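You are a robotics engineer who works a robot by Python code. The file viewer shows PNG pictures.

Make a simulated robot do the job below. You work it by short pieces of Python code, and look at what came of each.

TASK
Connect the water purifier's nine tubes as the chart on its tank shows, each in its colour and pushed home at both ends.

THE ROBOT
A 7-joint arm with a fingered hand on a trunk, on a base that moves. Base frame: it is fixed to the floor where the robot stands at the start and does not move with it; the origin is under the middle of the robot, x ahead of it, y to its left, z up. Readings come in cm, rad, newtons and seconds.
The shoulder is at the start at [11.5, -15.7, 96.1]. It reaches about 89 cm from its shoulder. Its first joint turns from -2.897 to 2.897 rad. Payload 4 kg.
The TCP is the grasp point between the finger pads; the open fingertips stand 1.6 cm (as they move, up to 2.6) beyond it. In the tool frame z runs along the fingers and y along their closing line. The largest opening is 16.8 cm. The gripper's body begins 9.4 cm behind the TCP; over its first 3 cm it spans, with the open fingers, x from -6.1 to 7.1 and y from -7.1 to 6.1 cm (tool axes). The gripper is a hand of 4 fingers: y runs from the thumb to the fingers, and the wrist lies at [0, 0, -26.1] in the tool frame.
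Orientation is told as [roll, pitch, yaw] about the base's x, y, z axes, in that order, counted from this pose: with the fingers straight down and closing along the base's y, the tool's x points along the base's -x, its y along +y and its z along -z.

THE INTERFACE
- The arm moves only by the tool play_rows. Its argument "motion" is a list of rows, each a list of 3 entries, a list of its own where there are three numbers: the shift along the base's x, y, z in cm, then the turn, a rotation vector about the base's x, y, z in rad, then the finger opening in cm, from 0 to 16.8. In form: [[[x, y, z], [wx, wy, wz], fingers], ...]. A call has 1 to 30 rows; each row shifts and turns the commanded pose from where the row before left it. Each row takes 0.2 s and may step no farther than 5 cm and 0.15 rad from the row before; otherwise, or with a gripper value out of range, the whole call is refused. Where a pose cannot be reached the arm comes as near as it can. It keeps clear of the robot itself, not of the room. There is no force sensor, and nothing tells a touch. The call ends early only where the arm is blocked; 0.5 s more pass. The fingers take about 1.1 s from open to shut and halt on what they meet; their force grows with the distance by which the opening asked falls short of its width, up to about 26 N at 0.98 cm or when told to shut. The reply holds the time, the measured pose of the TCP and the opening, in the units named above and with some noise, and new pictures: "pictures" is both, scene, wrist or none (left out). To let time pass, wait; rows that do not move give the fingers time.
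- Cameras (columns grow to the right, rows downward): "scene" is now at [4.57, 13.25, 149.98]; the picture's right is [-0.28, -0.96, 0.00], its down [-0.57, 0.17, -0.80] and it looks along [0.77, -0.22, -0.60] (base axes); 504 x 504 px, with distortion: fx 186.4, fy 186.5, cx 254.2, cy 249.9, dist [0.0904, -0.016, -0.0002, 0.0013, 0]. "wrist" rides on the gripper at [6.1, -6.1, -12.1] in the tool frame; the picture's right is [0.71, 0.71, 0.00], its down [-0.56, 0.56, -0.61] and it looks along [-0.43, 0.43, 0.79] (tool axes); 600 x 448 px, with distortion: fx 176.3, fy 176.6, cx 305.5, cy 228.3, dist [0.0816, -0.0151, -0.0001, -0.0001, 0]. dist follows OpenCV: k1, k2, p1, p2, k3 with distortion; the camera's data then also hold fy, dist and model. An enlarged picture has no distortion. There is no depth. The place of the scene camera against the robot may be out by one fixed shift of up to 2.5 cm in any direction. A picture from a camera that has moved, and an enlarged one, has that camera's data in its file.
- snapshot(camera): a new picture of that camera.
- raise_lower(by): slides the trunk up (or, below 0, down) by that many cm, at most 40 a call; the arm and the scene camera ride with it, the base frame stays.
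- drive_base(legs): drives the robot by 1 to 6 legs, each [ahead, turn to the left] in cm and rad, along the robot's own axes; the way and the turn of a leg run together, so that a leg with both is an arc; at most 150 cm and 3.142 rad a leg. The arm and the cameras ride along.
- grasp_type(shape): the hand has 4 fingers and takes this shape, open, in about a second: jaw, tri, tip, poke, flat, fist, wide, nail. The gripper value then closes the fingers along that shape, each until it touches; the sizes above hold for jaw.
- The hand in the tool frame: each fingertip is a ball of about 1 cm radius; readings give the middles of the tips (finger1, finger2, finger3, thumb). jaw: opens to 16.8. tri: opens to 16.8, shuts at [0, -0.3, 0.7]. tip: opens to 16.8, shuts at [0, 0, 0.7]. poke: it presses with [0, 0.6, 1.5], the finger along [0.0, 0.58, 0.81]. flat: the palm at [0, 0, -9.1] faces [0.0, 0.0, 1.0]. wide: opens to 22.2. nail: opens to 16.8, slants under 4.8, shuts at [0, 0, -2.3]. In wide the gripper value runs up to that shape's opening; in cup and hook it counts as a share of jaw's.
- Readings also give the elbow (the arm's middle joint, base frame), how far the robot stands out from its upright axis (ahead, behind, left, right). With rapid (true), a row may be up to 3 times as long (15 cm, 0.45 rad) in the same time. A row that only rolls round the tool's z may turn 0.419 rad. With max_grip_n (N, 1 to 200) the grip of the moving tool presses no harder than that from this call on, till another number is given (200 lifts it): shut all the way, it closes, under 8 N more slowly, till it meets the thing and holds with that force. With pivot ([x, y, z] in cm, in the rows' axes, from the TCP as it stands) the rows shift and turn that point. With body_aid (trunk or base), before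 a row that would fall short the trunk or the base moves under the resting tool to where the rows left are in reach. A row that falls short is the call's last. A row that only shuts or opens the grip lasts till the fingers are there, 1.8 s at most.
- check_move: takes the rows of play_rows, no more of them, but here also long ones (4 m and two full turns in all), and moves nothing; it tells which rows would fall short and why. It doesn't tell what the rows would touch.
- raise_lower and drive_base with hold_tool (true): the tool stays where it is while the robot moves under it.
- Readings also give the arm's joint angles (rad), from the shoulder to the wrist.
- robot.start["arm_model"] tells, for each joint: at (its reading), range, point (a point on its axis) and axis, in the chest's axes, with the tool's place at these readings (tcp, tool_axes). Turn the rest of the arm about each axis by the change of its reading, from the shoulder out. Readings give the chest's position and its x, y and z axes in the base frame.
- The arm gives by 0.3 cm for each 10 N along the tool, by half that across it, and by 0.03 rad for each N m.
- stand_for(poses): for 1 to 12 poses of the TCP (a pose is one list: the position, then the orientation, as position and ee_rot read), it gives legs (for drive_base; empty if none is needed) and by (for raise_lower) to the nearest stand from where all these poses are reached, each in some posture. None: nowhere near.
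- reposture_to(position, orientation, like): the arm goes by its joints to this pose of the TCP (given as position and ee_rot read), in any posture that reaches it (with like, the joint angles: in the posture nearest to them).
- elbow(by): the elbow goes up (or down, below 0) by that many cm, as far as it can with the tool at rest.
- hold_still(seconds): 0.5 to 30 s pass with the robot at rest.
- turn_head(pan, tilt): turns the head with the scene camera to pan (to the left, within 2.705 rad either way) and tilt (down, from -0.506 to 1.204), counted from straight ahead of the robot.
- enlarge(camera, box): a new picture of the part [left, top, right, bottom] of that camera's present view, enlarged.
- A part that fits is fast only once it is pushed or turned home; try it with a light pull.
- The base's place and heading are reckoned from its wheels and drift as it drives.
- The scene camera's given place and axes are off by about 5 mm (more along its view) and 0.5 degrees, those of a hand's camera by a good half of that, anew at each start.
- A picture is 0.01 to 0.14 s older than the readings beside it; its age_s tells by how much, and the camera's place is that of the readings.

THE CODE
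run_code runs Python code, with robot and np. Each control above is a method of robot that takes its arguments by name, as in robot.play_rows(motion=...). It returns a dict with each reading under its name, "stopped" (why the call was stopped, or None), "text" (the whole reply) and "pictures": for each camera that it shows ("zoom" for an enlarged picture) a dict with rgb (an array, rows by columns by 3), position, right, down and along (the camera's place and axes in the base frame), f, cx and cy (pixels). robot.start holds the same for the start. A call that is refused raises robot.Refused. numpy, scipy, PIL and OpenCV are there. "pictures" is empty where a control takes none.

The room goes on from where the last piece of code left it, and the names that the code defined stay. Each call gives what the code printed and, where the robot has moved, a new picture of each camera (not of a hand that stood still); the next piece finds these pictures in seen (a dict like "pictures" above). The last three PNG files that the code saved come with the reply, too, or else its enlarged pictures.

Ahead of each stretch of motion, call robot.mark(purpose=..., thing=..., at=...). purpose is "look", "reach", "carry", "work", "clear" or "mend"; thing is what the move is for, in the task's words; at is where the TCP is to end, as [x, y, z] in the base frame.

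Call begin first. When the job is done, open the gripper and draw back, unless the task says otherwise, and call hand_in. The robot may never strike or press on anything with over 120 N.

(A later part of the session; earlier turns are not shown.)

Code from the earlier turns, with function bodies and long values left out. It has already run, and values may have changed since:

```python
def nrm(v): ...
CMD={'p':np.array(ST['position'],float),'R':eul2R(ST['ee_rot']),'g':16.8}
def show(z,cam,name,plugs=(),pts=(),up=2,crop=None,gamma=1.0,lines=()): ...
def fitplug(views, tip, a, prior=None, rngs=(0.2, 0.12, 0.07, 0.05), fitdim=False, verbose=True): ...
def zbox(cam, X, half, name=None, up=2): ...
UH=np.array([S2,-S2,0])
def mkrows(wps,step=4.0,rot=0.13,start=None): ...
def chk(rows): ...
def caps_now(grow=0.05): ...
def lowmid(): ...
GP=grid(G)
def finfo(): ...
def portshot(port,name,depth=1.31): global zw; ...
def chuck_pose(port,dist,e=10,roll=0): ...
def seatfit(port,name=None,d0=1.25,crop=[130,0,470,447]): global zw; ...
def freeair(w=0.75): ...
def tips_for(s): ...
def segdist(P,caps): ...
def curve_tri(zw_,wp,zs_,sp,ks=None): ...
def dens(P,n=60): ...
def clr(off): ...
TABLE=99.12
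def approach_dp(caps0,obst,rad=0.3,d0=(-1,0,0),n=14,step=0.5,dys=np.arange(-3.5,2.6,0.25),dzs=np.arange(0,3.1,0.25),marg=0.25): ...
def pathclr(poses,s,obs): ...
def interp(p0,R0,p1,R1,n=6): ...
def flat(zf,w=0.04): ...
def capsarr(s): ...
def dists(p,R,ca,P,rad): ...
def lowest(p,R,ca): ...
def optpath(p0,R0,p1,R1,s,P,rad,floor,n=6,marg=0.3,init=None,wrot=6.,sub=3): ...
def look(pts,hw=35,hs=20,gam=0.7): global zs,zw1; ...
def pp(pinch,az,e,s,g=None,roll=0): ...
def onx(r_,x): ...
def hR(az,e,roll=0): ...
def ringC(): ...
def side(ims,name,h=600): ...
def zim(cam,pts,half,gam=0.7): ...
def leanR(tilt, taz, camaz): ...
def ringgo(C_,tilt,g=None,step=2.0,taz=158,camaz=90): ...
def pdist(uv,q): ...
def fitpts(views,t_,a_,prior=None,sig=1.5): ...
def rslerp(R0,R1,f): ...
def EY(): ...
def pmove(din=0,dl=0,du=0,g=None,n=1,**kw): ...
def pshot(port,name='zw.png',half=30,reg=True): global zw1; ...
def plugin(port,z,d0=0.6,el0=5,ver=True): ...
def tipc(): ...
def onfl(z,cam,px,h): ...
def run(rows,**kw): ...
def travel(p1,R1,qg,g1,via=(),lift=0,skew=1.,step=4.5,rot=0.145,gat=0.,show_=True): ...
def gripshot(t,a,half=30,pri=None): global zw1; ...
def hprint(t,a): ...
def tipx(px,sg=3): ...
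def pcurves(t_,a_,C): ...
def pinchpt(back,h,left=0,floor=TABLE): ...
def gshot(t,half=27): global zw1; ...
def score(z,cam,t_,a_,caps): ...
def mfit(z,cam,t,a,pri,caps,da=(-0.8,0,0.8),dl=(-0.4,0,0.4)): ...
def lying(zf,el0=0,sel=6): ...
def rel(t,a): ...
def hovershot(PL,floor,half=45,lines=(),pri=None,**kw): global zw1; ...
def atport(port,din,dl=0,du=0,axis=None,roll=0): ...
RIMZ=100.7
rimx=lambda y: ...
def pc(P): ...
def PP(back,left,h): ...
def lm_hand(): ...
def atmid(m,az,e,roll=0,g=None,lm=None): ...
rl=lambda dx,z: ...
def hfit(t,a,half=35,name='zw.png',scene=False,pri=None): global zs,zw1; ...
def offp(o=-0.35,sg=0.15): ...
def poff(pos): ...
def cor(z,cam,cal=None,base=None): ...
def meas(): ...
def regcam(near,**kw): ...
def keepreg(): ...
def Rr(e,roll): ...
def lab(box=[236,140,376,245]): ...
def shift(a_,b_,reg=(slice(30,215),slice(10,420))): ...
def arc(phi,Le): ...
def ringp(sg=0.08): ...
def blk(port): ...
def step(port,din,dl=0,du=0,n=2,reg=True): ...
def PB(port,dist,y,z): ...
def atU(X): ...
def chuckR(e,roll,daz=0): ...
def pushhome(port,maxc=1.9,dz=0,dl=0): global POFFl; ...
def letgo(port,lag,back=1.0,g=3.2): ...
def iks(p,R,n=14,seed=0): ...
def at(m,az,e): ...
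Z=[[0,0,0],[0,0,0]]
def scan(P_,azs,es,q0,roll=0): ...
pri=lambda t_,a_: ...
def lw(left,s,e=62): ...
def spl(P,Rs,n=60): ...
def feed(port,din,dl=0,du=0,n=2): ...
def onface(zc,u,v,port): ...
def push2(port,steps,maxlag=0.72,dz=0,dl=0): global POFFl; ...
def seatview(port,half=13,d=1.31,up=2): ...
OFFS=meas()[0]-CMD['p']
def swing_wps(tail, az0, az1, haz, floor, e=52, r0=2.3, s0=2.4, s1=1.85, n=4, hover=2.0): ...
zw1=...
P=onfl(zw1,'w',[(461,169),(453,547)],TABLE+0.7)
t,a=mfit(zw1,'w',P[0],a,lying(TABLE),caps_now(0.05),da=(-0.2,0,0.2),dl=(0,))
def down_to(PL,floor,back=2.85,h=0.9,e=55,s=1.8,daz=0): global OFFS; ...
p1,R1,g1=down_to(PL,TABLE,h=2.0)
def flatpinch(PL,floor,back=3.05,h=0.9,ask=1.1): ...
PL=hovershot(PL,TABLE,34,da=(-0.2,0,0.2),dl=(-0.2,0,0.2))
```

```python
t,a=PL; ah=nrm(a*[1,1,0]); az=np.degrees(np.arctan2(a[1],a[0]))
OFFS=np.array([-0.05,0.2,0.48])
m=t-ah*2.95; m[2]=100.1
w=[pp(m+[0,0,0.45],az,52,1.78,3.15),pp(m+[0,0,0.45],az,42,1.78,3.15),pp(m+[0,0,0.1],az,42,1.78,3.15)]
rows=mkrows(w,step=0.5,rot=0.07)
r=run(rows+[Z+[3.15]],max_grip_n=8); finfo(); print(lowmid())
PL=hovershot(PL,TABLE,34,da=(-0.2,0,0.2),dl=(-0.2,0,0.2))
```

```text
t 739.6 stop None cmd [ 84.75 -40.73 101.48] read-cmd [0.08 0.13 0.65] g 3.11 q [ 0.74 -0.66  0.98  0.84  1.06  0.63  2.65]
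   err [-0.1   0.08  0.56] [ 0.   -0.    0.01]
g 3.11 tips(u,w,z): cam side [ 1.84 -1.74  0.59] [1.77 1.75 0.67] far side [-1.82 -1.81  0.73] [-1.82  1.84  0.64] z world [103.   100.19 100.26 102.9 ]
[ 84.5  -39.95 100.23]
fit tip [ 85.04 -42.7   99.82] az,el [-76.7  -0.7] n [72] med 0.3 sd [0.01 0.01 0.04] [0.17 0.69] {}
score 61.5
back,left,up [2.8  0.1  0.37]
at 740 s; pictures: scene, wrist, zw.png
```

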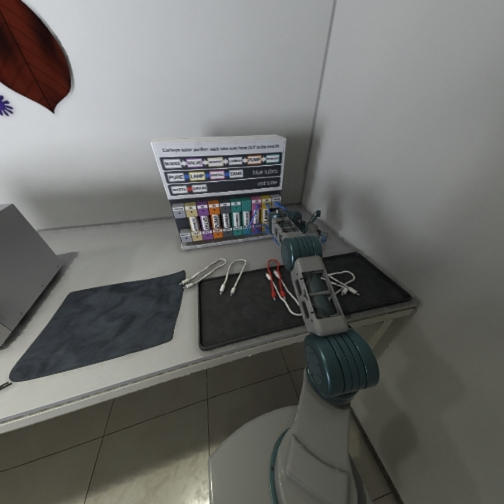

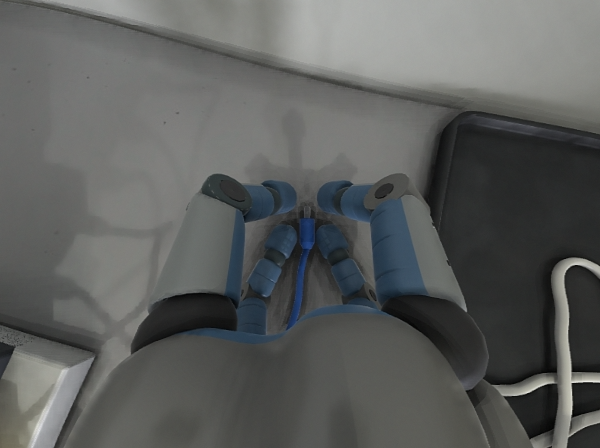

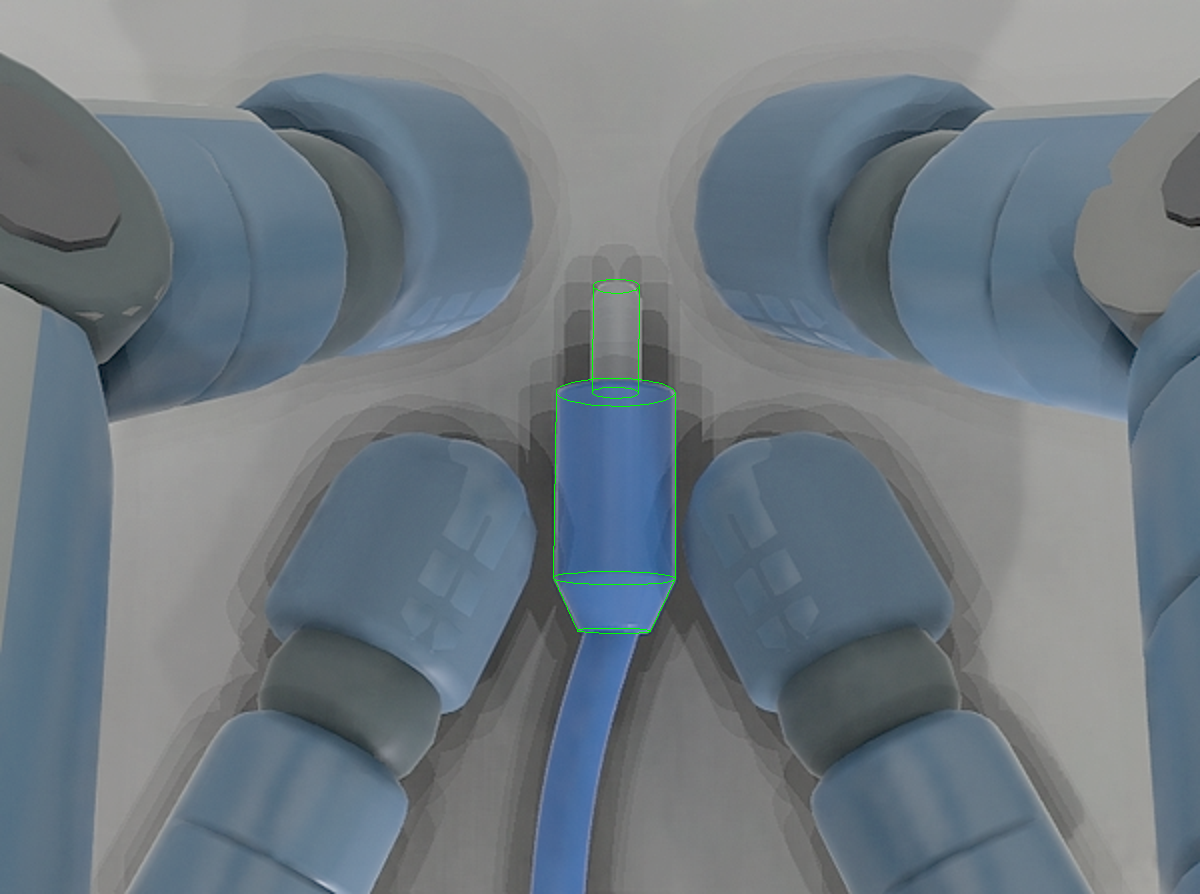

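```python
t,a=PL; ah=nrm(a*[1,1,0]); lp=np.cross([0,0,1],ah)
d=-lp*0.08-ah*0.1+[0,0,-0.2]
run([[d.tolist(),[0,0,0],3.15],Z+[3.15]],max_grip_n=8,quiet=True); print('down',lowmid(),(meas()[0]-CMD['p']).round(2))
run([Z+[2.6],[[0,0,-0.16],[0,0,0],2.6]],max_grip_n=8,quiet=True); print('touch',lowmid(),(meas()[0]-CMD['p']).round(2)); finfo()
OFFS=np.array([-0.05,0.12,0.5]); lmq=(-1.4*UH+np.array([0,0,0.58]))
def rim_rows(y,z=102.25,az=-86,e=40,ask=1.1,lift=1.6):
    p_,R_,_=atmid([rimx(y)+0.28,y,z],az,e,lm=lmq); up=CMD['p']+[0,0,lift]; top=max(up[2],p_[2])+0.6
    mid=(up+p_)/2; mid[2]=top
    CMD_g=CMD['g']; CMD['g']=ask
    rr=mkrows([(up,None,ask,0.8),(mid,rslerp(CMD['R'],R_,0.5),ask,2.5),(p_,R_,ask,2.0)]); CMD['g']=CMD_g
    return rr,p_
rows,p1=rim_rows(-33,ask=1.3)
robot.mark(purpose='carry',thing='blue tube',at=p1.tolist())
r=run([Z+[1.3]]+rows,max_grip_n=8); finfo(); print(lowmid())
rim=[[[rimx(y)+0.28,y,RIMZ] for y in (-45,-25)]]
zw1=zbox('wrist',[lowmid()],45); show(zw1,'w','zw.png',gamma=0.5,lines=rim)
```

```text
down [ 84.57 -39.91 100.03] [0.08 0.05 0.56]
touch [ 84.48 -40.03 100.02] [-0.08  0.08  0.45]
g 2.57 tips(u,w,z): cam side [ 1.66 -1.72  0.6 ] [1.53 1.59 0.74] far side [-1.5  -1.47  0.64] [-1.53  1.57  0.64] z world [102.4  100.03 100.01 102.21]
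t 744.2 stop None cmd [ 74.24 -33.57 103.2 ] read-cmd [0.02 0.01 0.59] g 1.33 q [ 1.   -1.18  0.75  1.27  1.29  0.65  2.94]
   err [-0.04 -0.04  0.42] [ 0.   -0.    0.01]
g 1.33 tips(u,w,z): cam side [ 1.2  -1.09  0.62] [1.19 1.13 0.64] far side [-1.29 -1.26  0.64] [-1.29  1.31  0.76] z world [104.13 102.21 102.14 104.12]
[ 74.21 -33.32 102.18]
at 744 s; pictures: scene, wrist, zw.png
```

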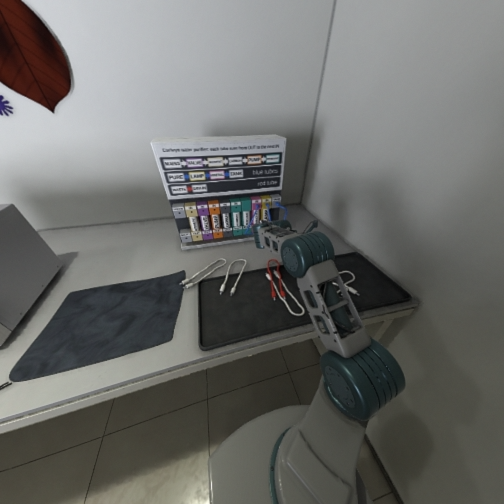

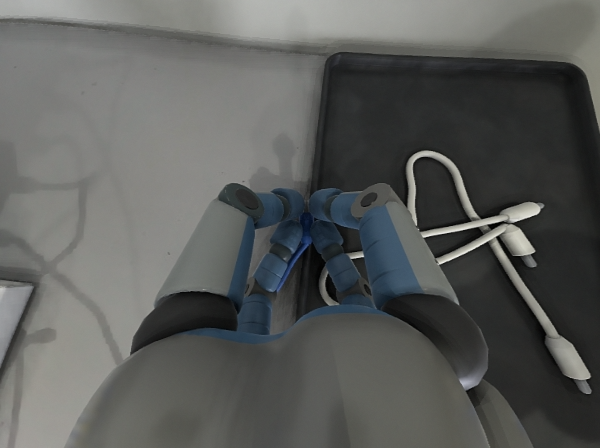

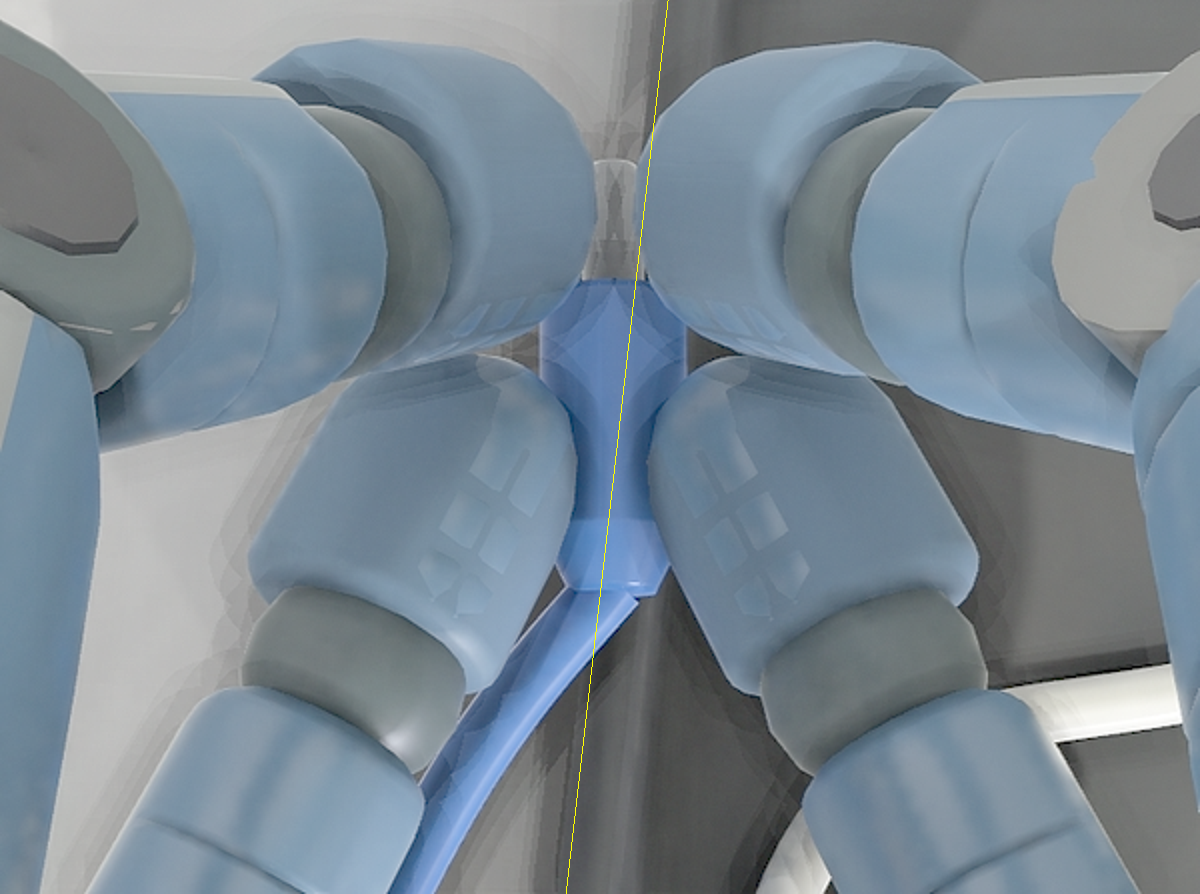

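```python
def reseat(dx=0,dz0=-0.3,zt=100.85,g=2.45):
    run([[[dx,0,dz0],[0,0,0],CMD['g']]],max_grip_n=8,quiet=True)
    run([Z+[g]],max_grip_n=2,quiet=True); dz=zt-lowmid()[2]
    run([[[0,0,dz/3],[0,0,0],g]]*3+[Z+[g]],max_grip_n=2); finfo(); print(lowmid())
    global zw1
    zw1=zbox('wrist',[lowmid()],38); return show(zw1,'w','zw.png',gamma=0.5)
im=reseat(-0.1,-0.3)
```

```text
t 747.2 stop None cmd [ 74.14 -33.57 101.64] read-cmd [-0.06  0.15  1.55] g 2.43 q [ 1.01 -1.19  0.76  1.28  1.28  0.64  2.98]
   err [-0.    0.24  1.51] [-0.   -0.02  0.01]
g 2.43 tips(u,w,z): cam side [ 1.59 -1.58  0.72] [1.53 1.57 0.68] far side [-1.25 -1.31  0.51] [-1.29  1.29  0.45] z world [103.89 101.84 101.89 103.92]
[ 74.12 -32.89 101.87]
at 747 s; pictures: scene, wrist, zw.png
```

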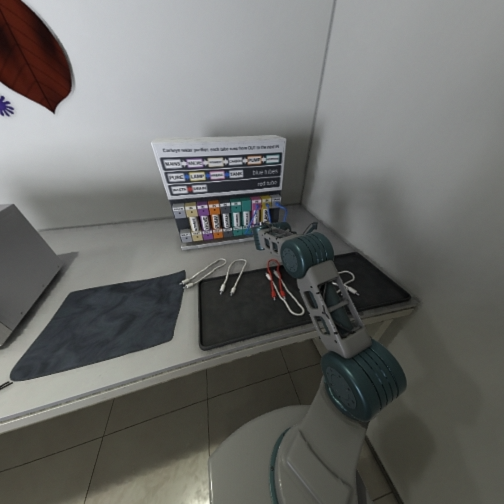

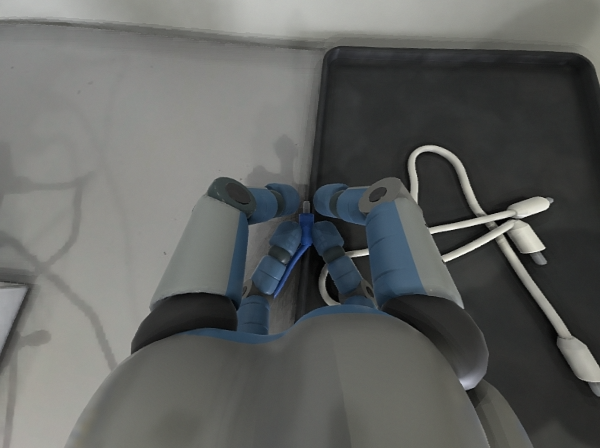

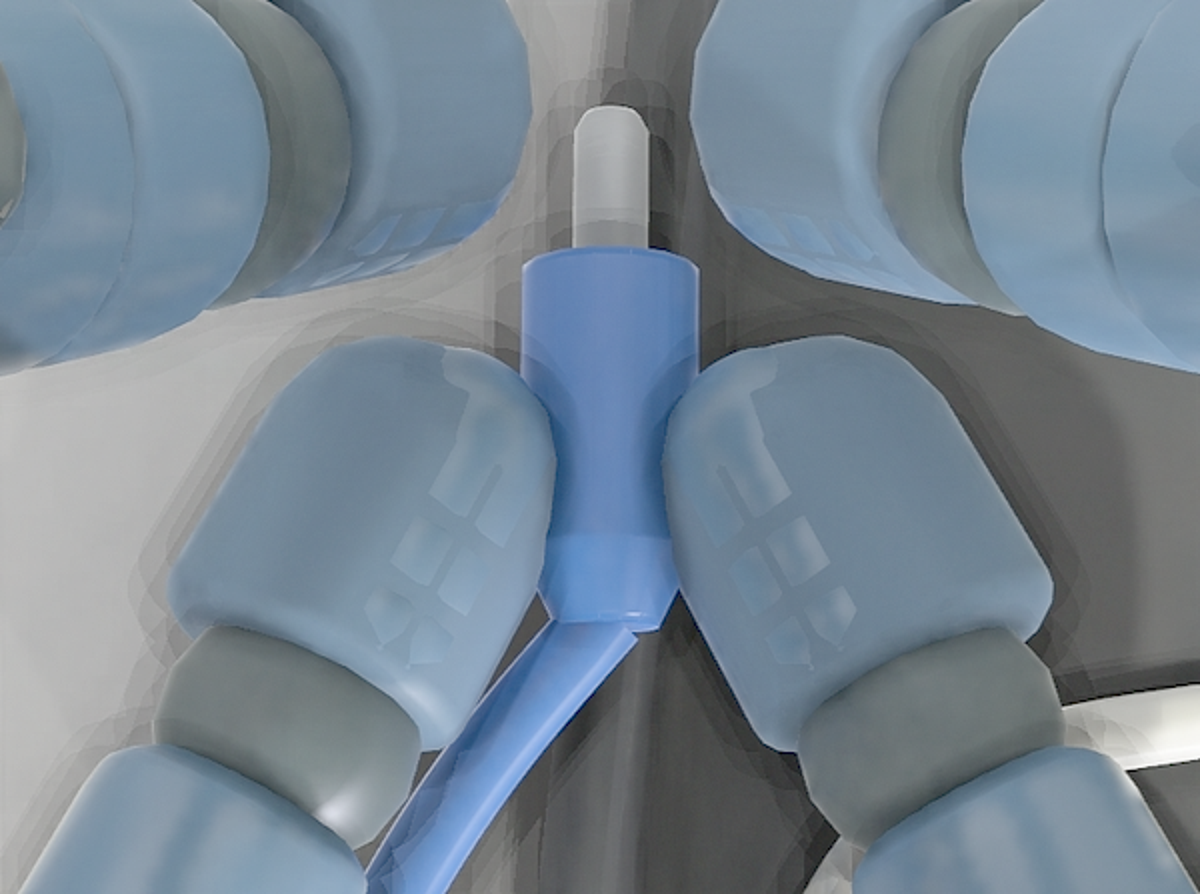

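```python
robot.mark(purpose='mend',thing='blue tube',at=(CMD['p']+[0,0,0.2]).tolist())
run([[[0,0,0.55],[0,0,0],2.45],[[0,0,0.5],[0,0,0],2.45]],max_grip_n=8,quiet=True); print(lowmid(),(meas()[0]-CMD['p']).round(2))
run([Z+[2.9]],max_grip_n=8,quiet=True); finfo(); print(lowmid(),(meas()[0]-CMD['p']).round(2))
run([[[0,0,-0.25],[0,0,0],2.9],Z+[2.9]],max_grip_n=8); finfo(); print(lowmid())
zw1=zbox('wrist',[lowmid()],38); show(zw1,'w','zw.png',gamma=0.5)
```

```text
[ 74.07 -33.02 101.53] [-0.03  0.1   0.43]
g 2.83 tips(u,w,z): cam side [ 1.76 -1.68  0.72] [1.7  1.7  0.73] far side [-1.75 -1.63  0.71] [-1.72  1.68  0.73] z world [104.   101.32 101.34 103.95]
[ 74.08 -32.93 101.33] [-0.05  0.08  0.43]
t 749.6 stop None cmd [ 74.14 -33.57 102.44] read-cmd [-0.12  0.13  0.58] g 2.84 q [ 1.   -1.18  0.76  1.28  1.28  0.65  2.96]
   err [-0.13  0.1   0.53] [ 0.   -0.    0.01]
g 2.84 tips(u,w,z): cam side [ 1.76 -1.68  0.72] [1.7  1.7  0.73] far side [-1.75 -1.63  0.71] [-1.72  1.68  0.73] z world [103.84 101.16 101.19 103.8 ]
[ 74.   -32.91 101.18]
at 750 s; pictures: scene, wrist, zw.png
```

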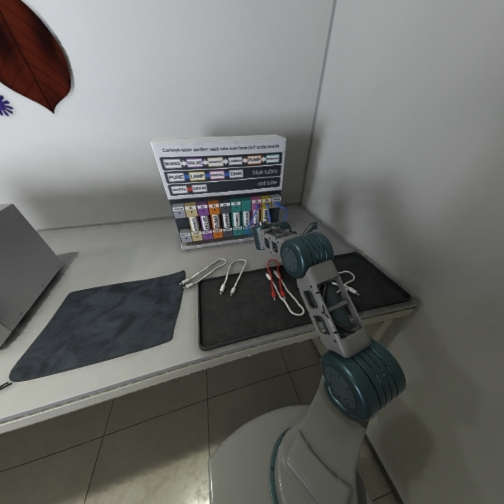

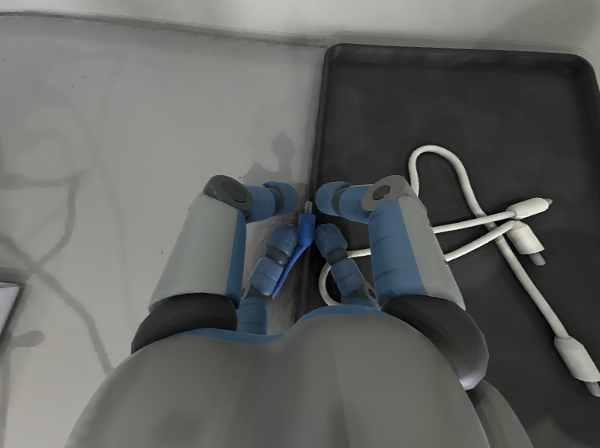

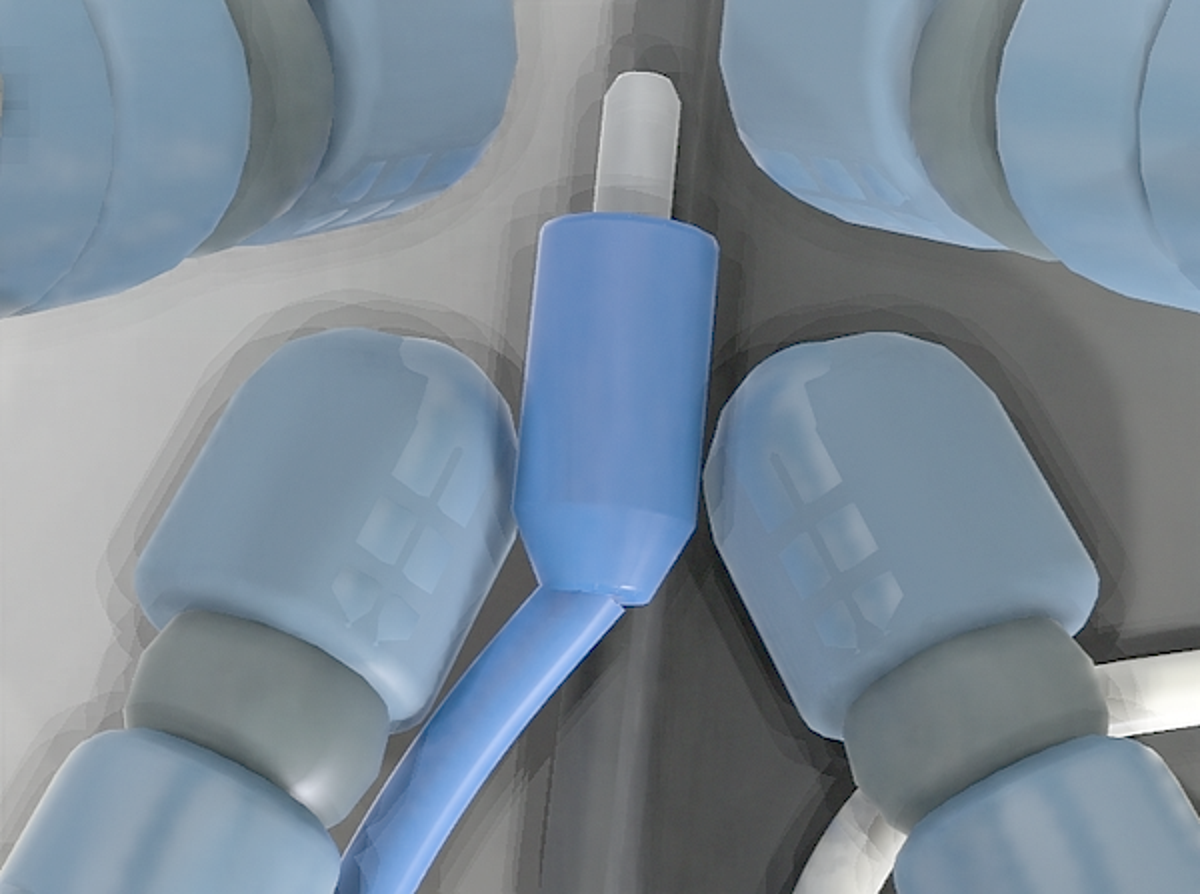

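```python
P=onfl(zw1,'w',[(643,72),(590,597)],101.4); a=nrm(P[0]-P[1])
t,a=fitplug([(zw1,'w',caps_now(0.0))],P[0],a,prior=lambda t_,a_:[a_[2]/0.03],rngs=(.2,.1,.06))
hprint(t,a); PL=(t,a); show(zw1,'w','zw.png',[(t,a)],gamma=0.5)
```

```text
fit tip [ 73.95 -35.79 101.66] az,el [-90.6  -1.2] n [78] med 0.47 sd [0.01 0.01 0.03] [0.12 0.43] {}
back 2.87 left 0.03 up -0.55 tip uwz [ 0.49 -0.26  2.6 ] theta 38.9 lat -5.2
at 750 s; pictures: zw.png
```

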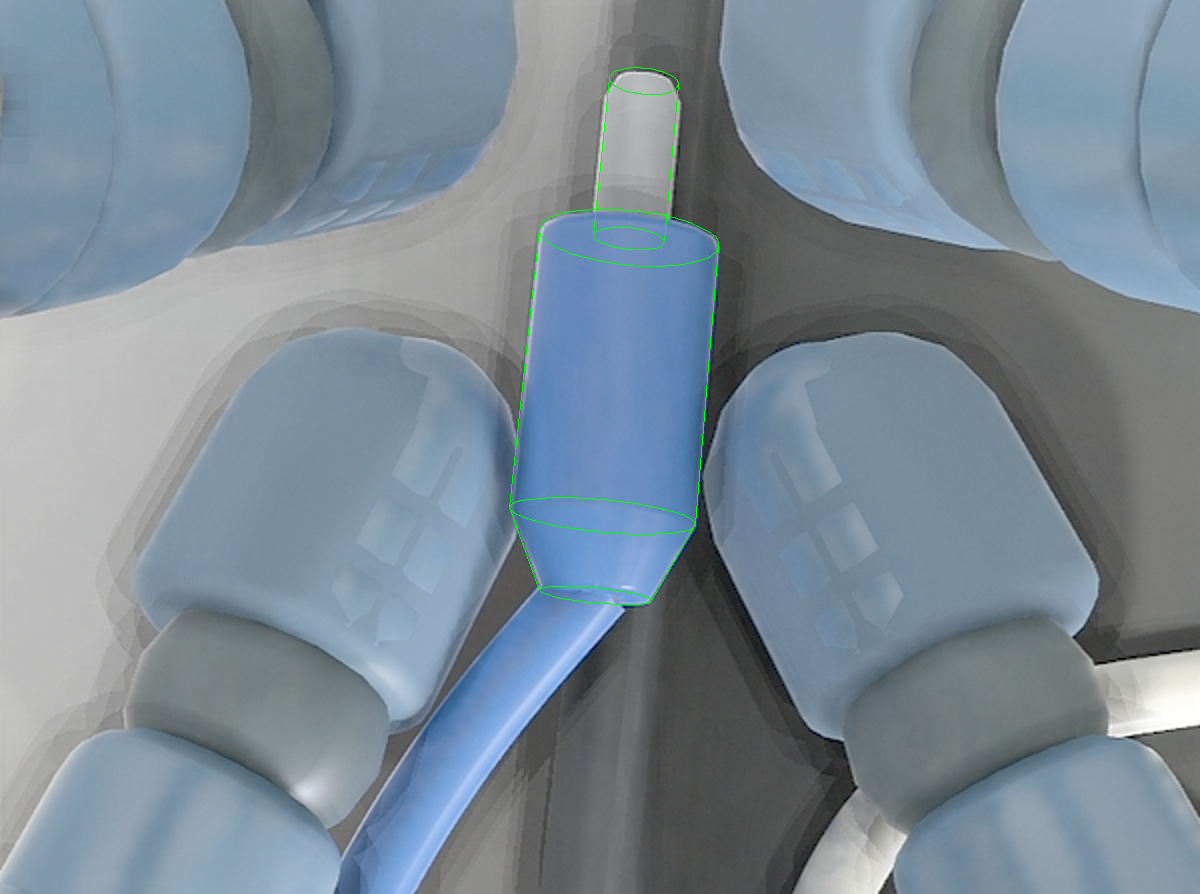

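```python
t,a=PL; ah=nrm(a*[1,1,0]); OFFS=meas()[0]-CMD['p']
m1=lowmid()-ah*0.42+[0,0,-0.5]
rows=mkrows([atmid(m1,-86,36,g=2.9)],step=0.25,rot=0.04)
r=run(rows+[Z+[2.9]],max_grip_n=8,quiet=True); print(lowmid(),(meas()[0]-CMD['p']).round(2))
ia=gshot(lowmid(),35); ia.save('a.png')
r=run([Z+[2.1],Z+[2.1]],max_grip_n=3,quiet=True); finfo()
gshot(lowmid(),35)
```

```text
[ 74.21 -32.47 100.71] [0.09 0.08 0.57]
g 2.42 tips(u,w,z): cam side [ 1.17 -1.27  0.52] [1.33 1.37 0.54] far side [-1.39 -1.36  0.6 ] [-1.33  1.3   0.62] z world [103.16 101.05 101.09 103.29]
at 752 s; pictures: scene, wrist, a.png, zw.png
```

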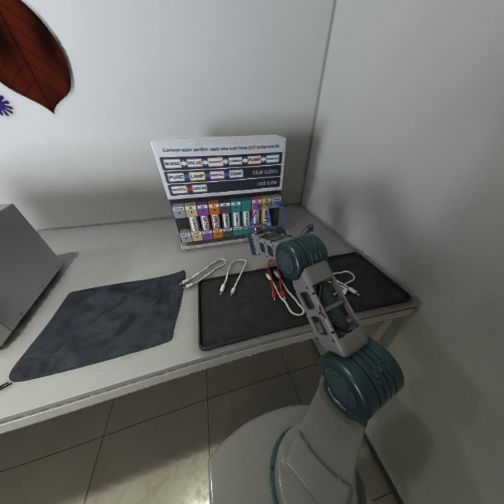

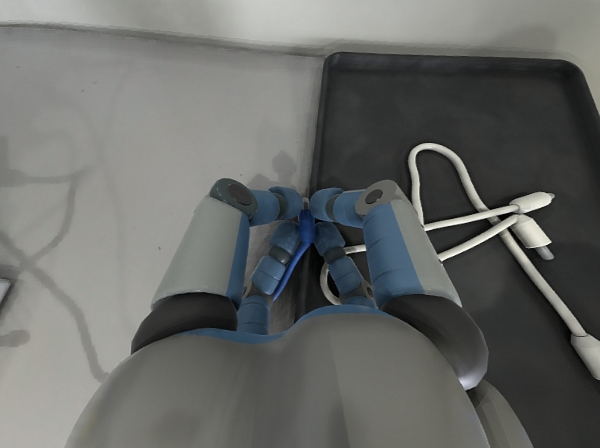

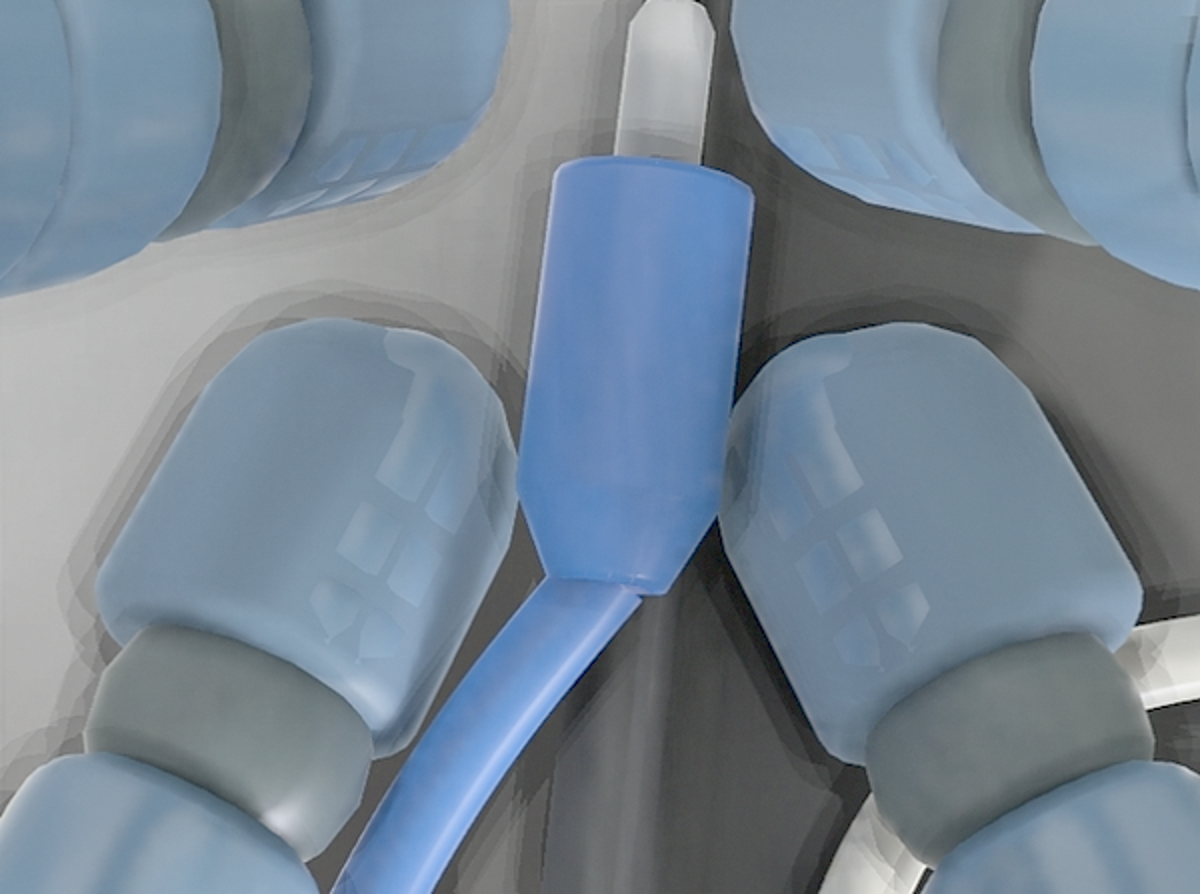

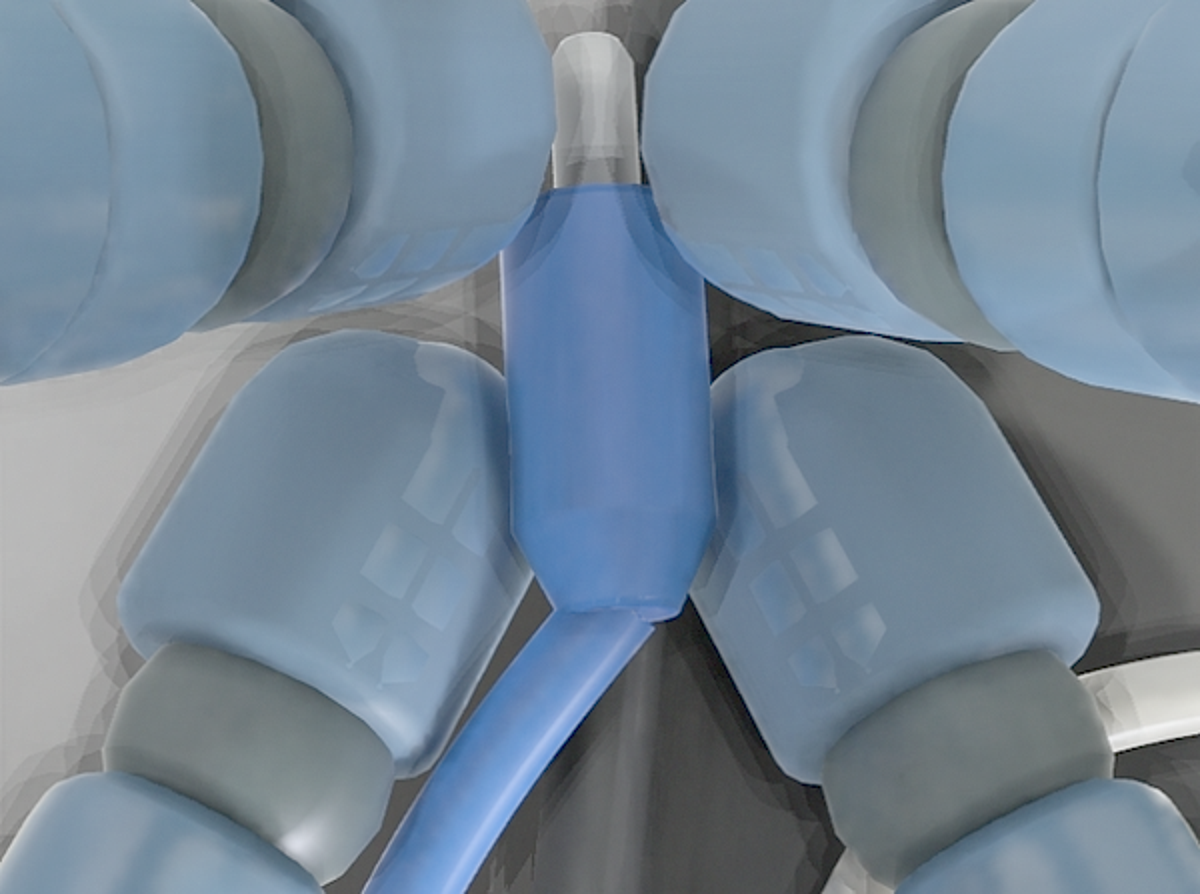

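```python
r=run([Z+[1.5],Z+[1.5]],max_grip_n=6,quiet=True); finfo()
r=run([Z+[0.7],Z+[0.7]],max_grip_n=14,quiet=True); finfo()
ia=gshot(lowmid(),35); ia.save('a.png')
w=[(CMD['p']+[0,0,2],hR(-84,37),None,1.0),(np.array([77,-27,107.]),hR(-55,32),None),(np.array([80,-16,109.]),hR(-20,22),None)]
rows=mkrows(w,step=3.0,rot=0.12); r=chk(rows)
if 'every row' in r['text']:
    robot.mark(purpose='carry',thing='blue tube',at=w[-1][0].tolist())
    r=run(rows[:2],max_grip_n=14,quiet=True)
    r=run([[a_,b_,0.0] for a_,b_,g_ in rows[2:]],max_grip_n=200); finfo()
    gshot(tipc(),30)
    z8=zbox('wrist',[GP['B6'],GP['T7']],25); show(z8,'w','zs.png',gamma=0.6)
```

```text
g 1.89 tips(u,w,z): cam side [ 0.82 -0.82  0.3 ] [0.93 0.89 0.43] far side [-1.38 -1.35  0.58] [-1.27  1.31  0.62] z world [103.02 101.07 101.15 103.03]
g 1.79 tips(u,w,z): cam side [ 0.66 -0.75  0.18] [0.8  0.73 0.38] far side [-1.26 -1.29  0.6 ] [-1.18  1.21  0.61] z world [102.96 101.16 101.22 102.95]
13 rows: every row is in reach
t 758.7 stop None cmd [ 80. -16. 109.] read-cmd [-0.02  0.15  0.43] g 1.71 q [ 1.44 -1.82  0.37  1.89  0.66 -0.16  2.79]
   err [0.11 0.16 0.54] [ 0.   -0.    0.01]
g 1.71 tips(u,w,z): cam side [ 0.69 -0.66  0.18] [0.61 0.66 0.15] far side [-1.16 -1.2   0.58] [-1.18  1.21  0.61] z world [110.11 108.24 108.22 110.05]
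at 759 s; pictures: scene, wrist, a.png, zw.png, zs.png
```

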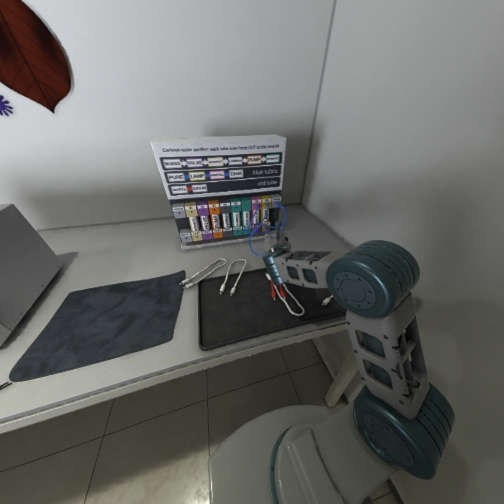

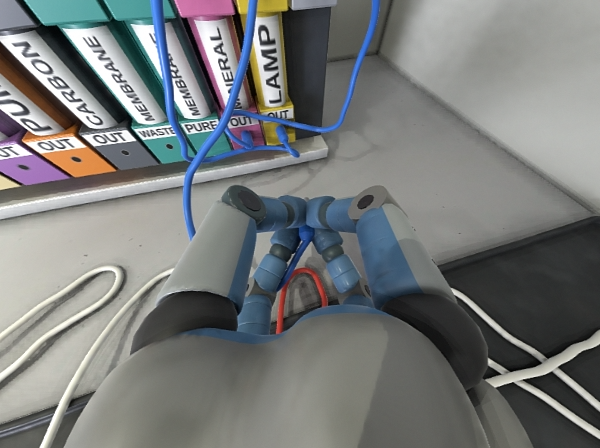

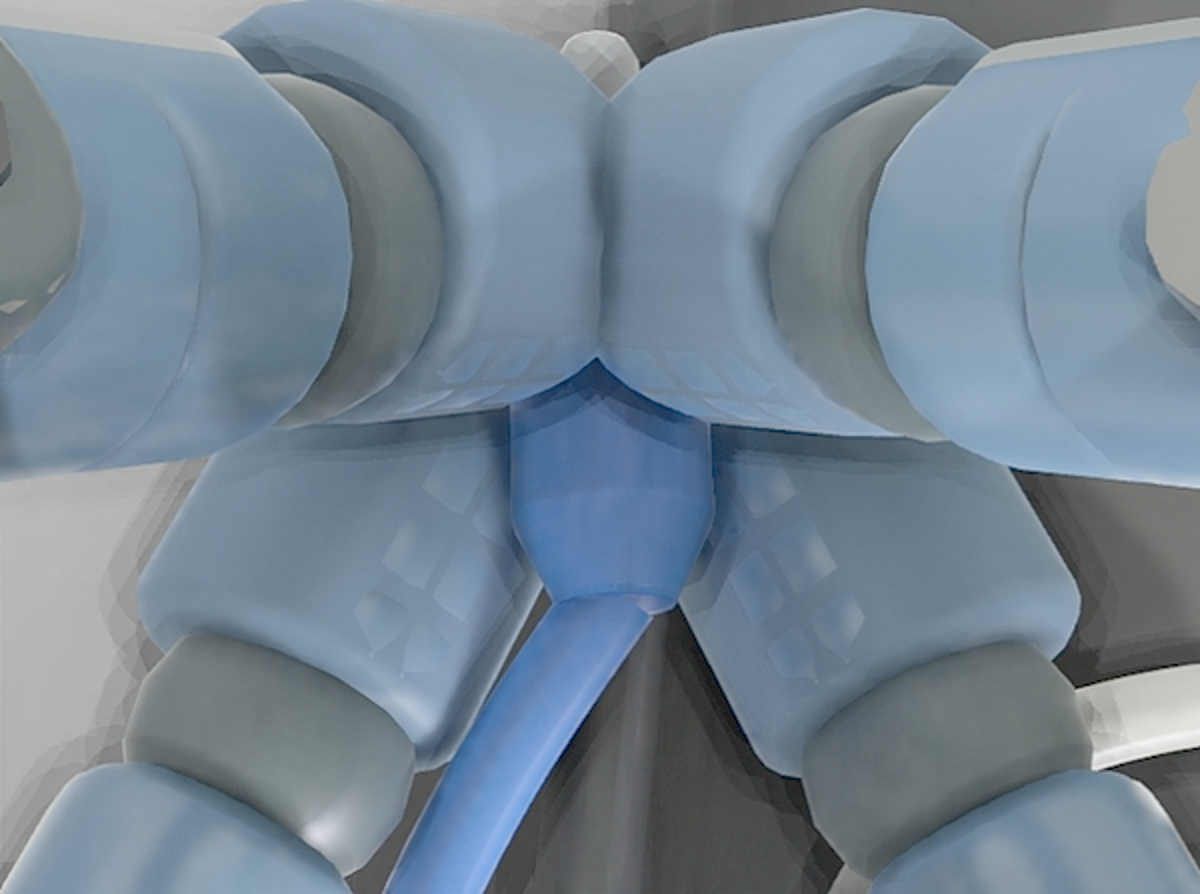

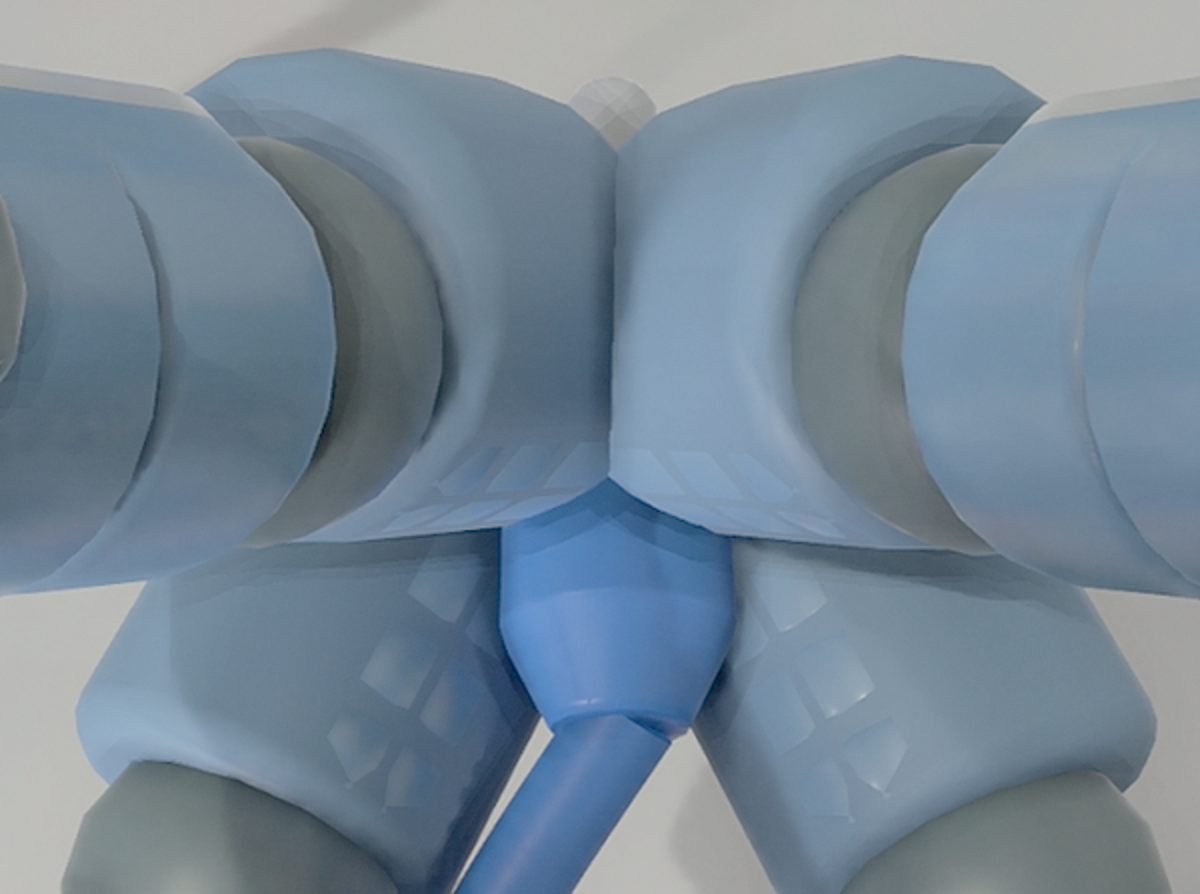

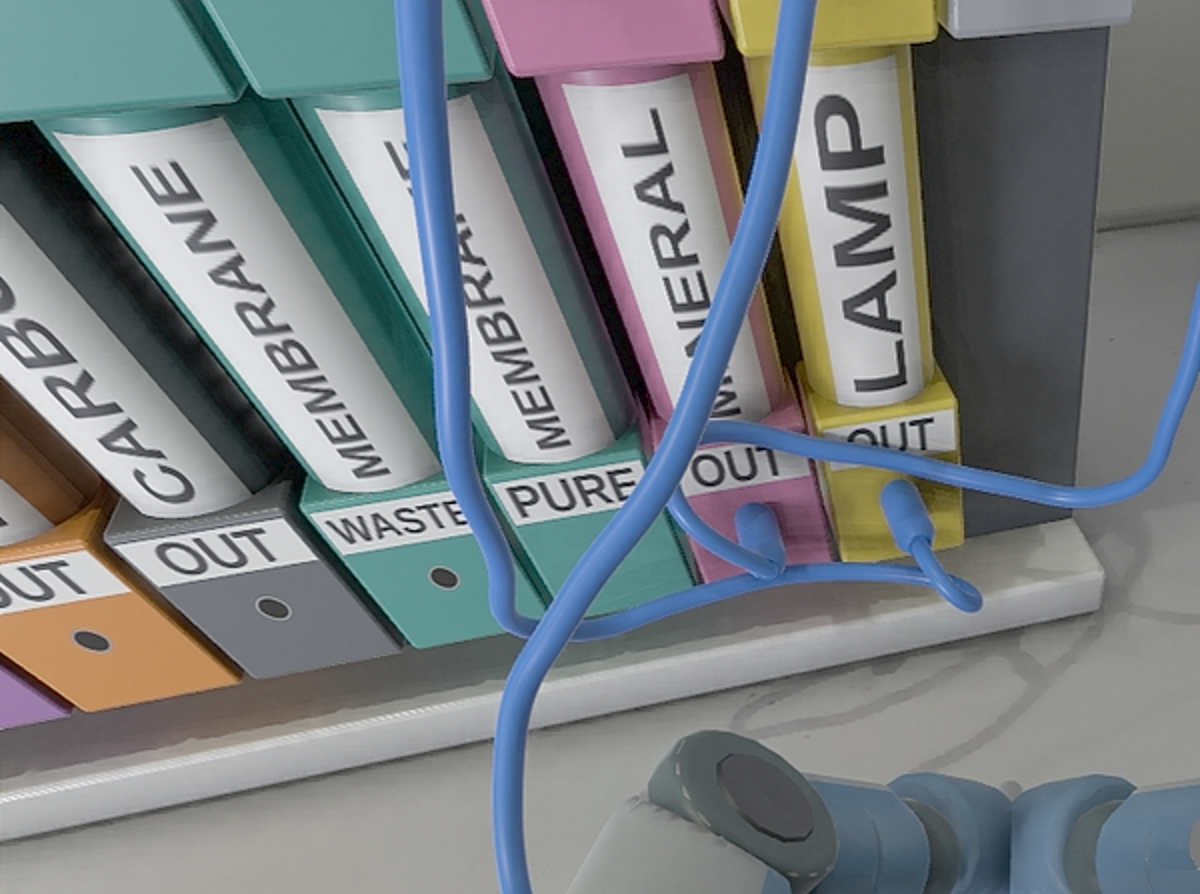

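```python
pts=[('tip',(613,77)),('end',(553,728)),('end',(690,730)),('end',(622,711)),('cone',(525,675)),('cone',(713,680)),('side',(501,545)),('side',(499,610)),('side',(734,555)),('side',(735,612)),('rear',(620,587))]
p,R=meas(); a0=nrm(R@(np.array([0,0,1.])+0.55*UH))
t,a=fitpts([(zw1,'w',pts)],lowmid()+a0*3+[0,0,0.4],a0,prior=offp(-0.5,0.06),sig=2); HAND=hprint(t,a)
show(zw1,'w','zw.png',[(t,a)],gamma=0.5)
zs=zbox('scene',[GP['T8'],GP['B5'],[78,-5,100]],14); show(zs,'s','zs.png',gamma=0.6)
```

```text
fit [ 82.82 -16.82 109.23] [-18.7  11.7] res [ 0.   2.4  1.9  1.8 -1.6  0.4 -1.  -0.   1.3  1.7 -1.9  1.3  0.8] sd [0.02 0.04 0.04] [0.65 0.51]
back 2.91 left 0.07 up -0.42 tip uwz [ 0.79 -0.02  2.78] theta 33.7 lat 0.8
at 759 s; pictures: zw.png, zs.png
```

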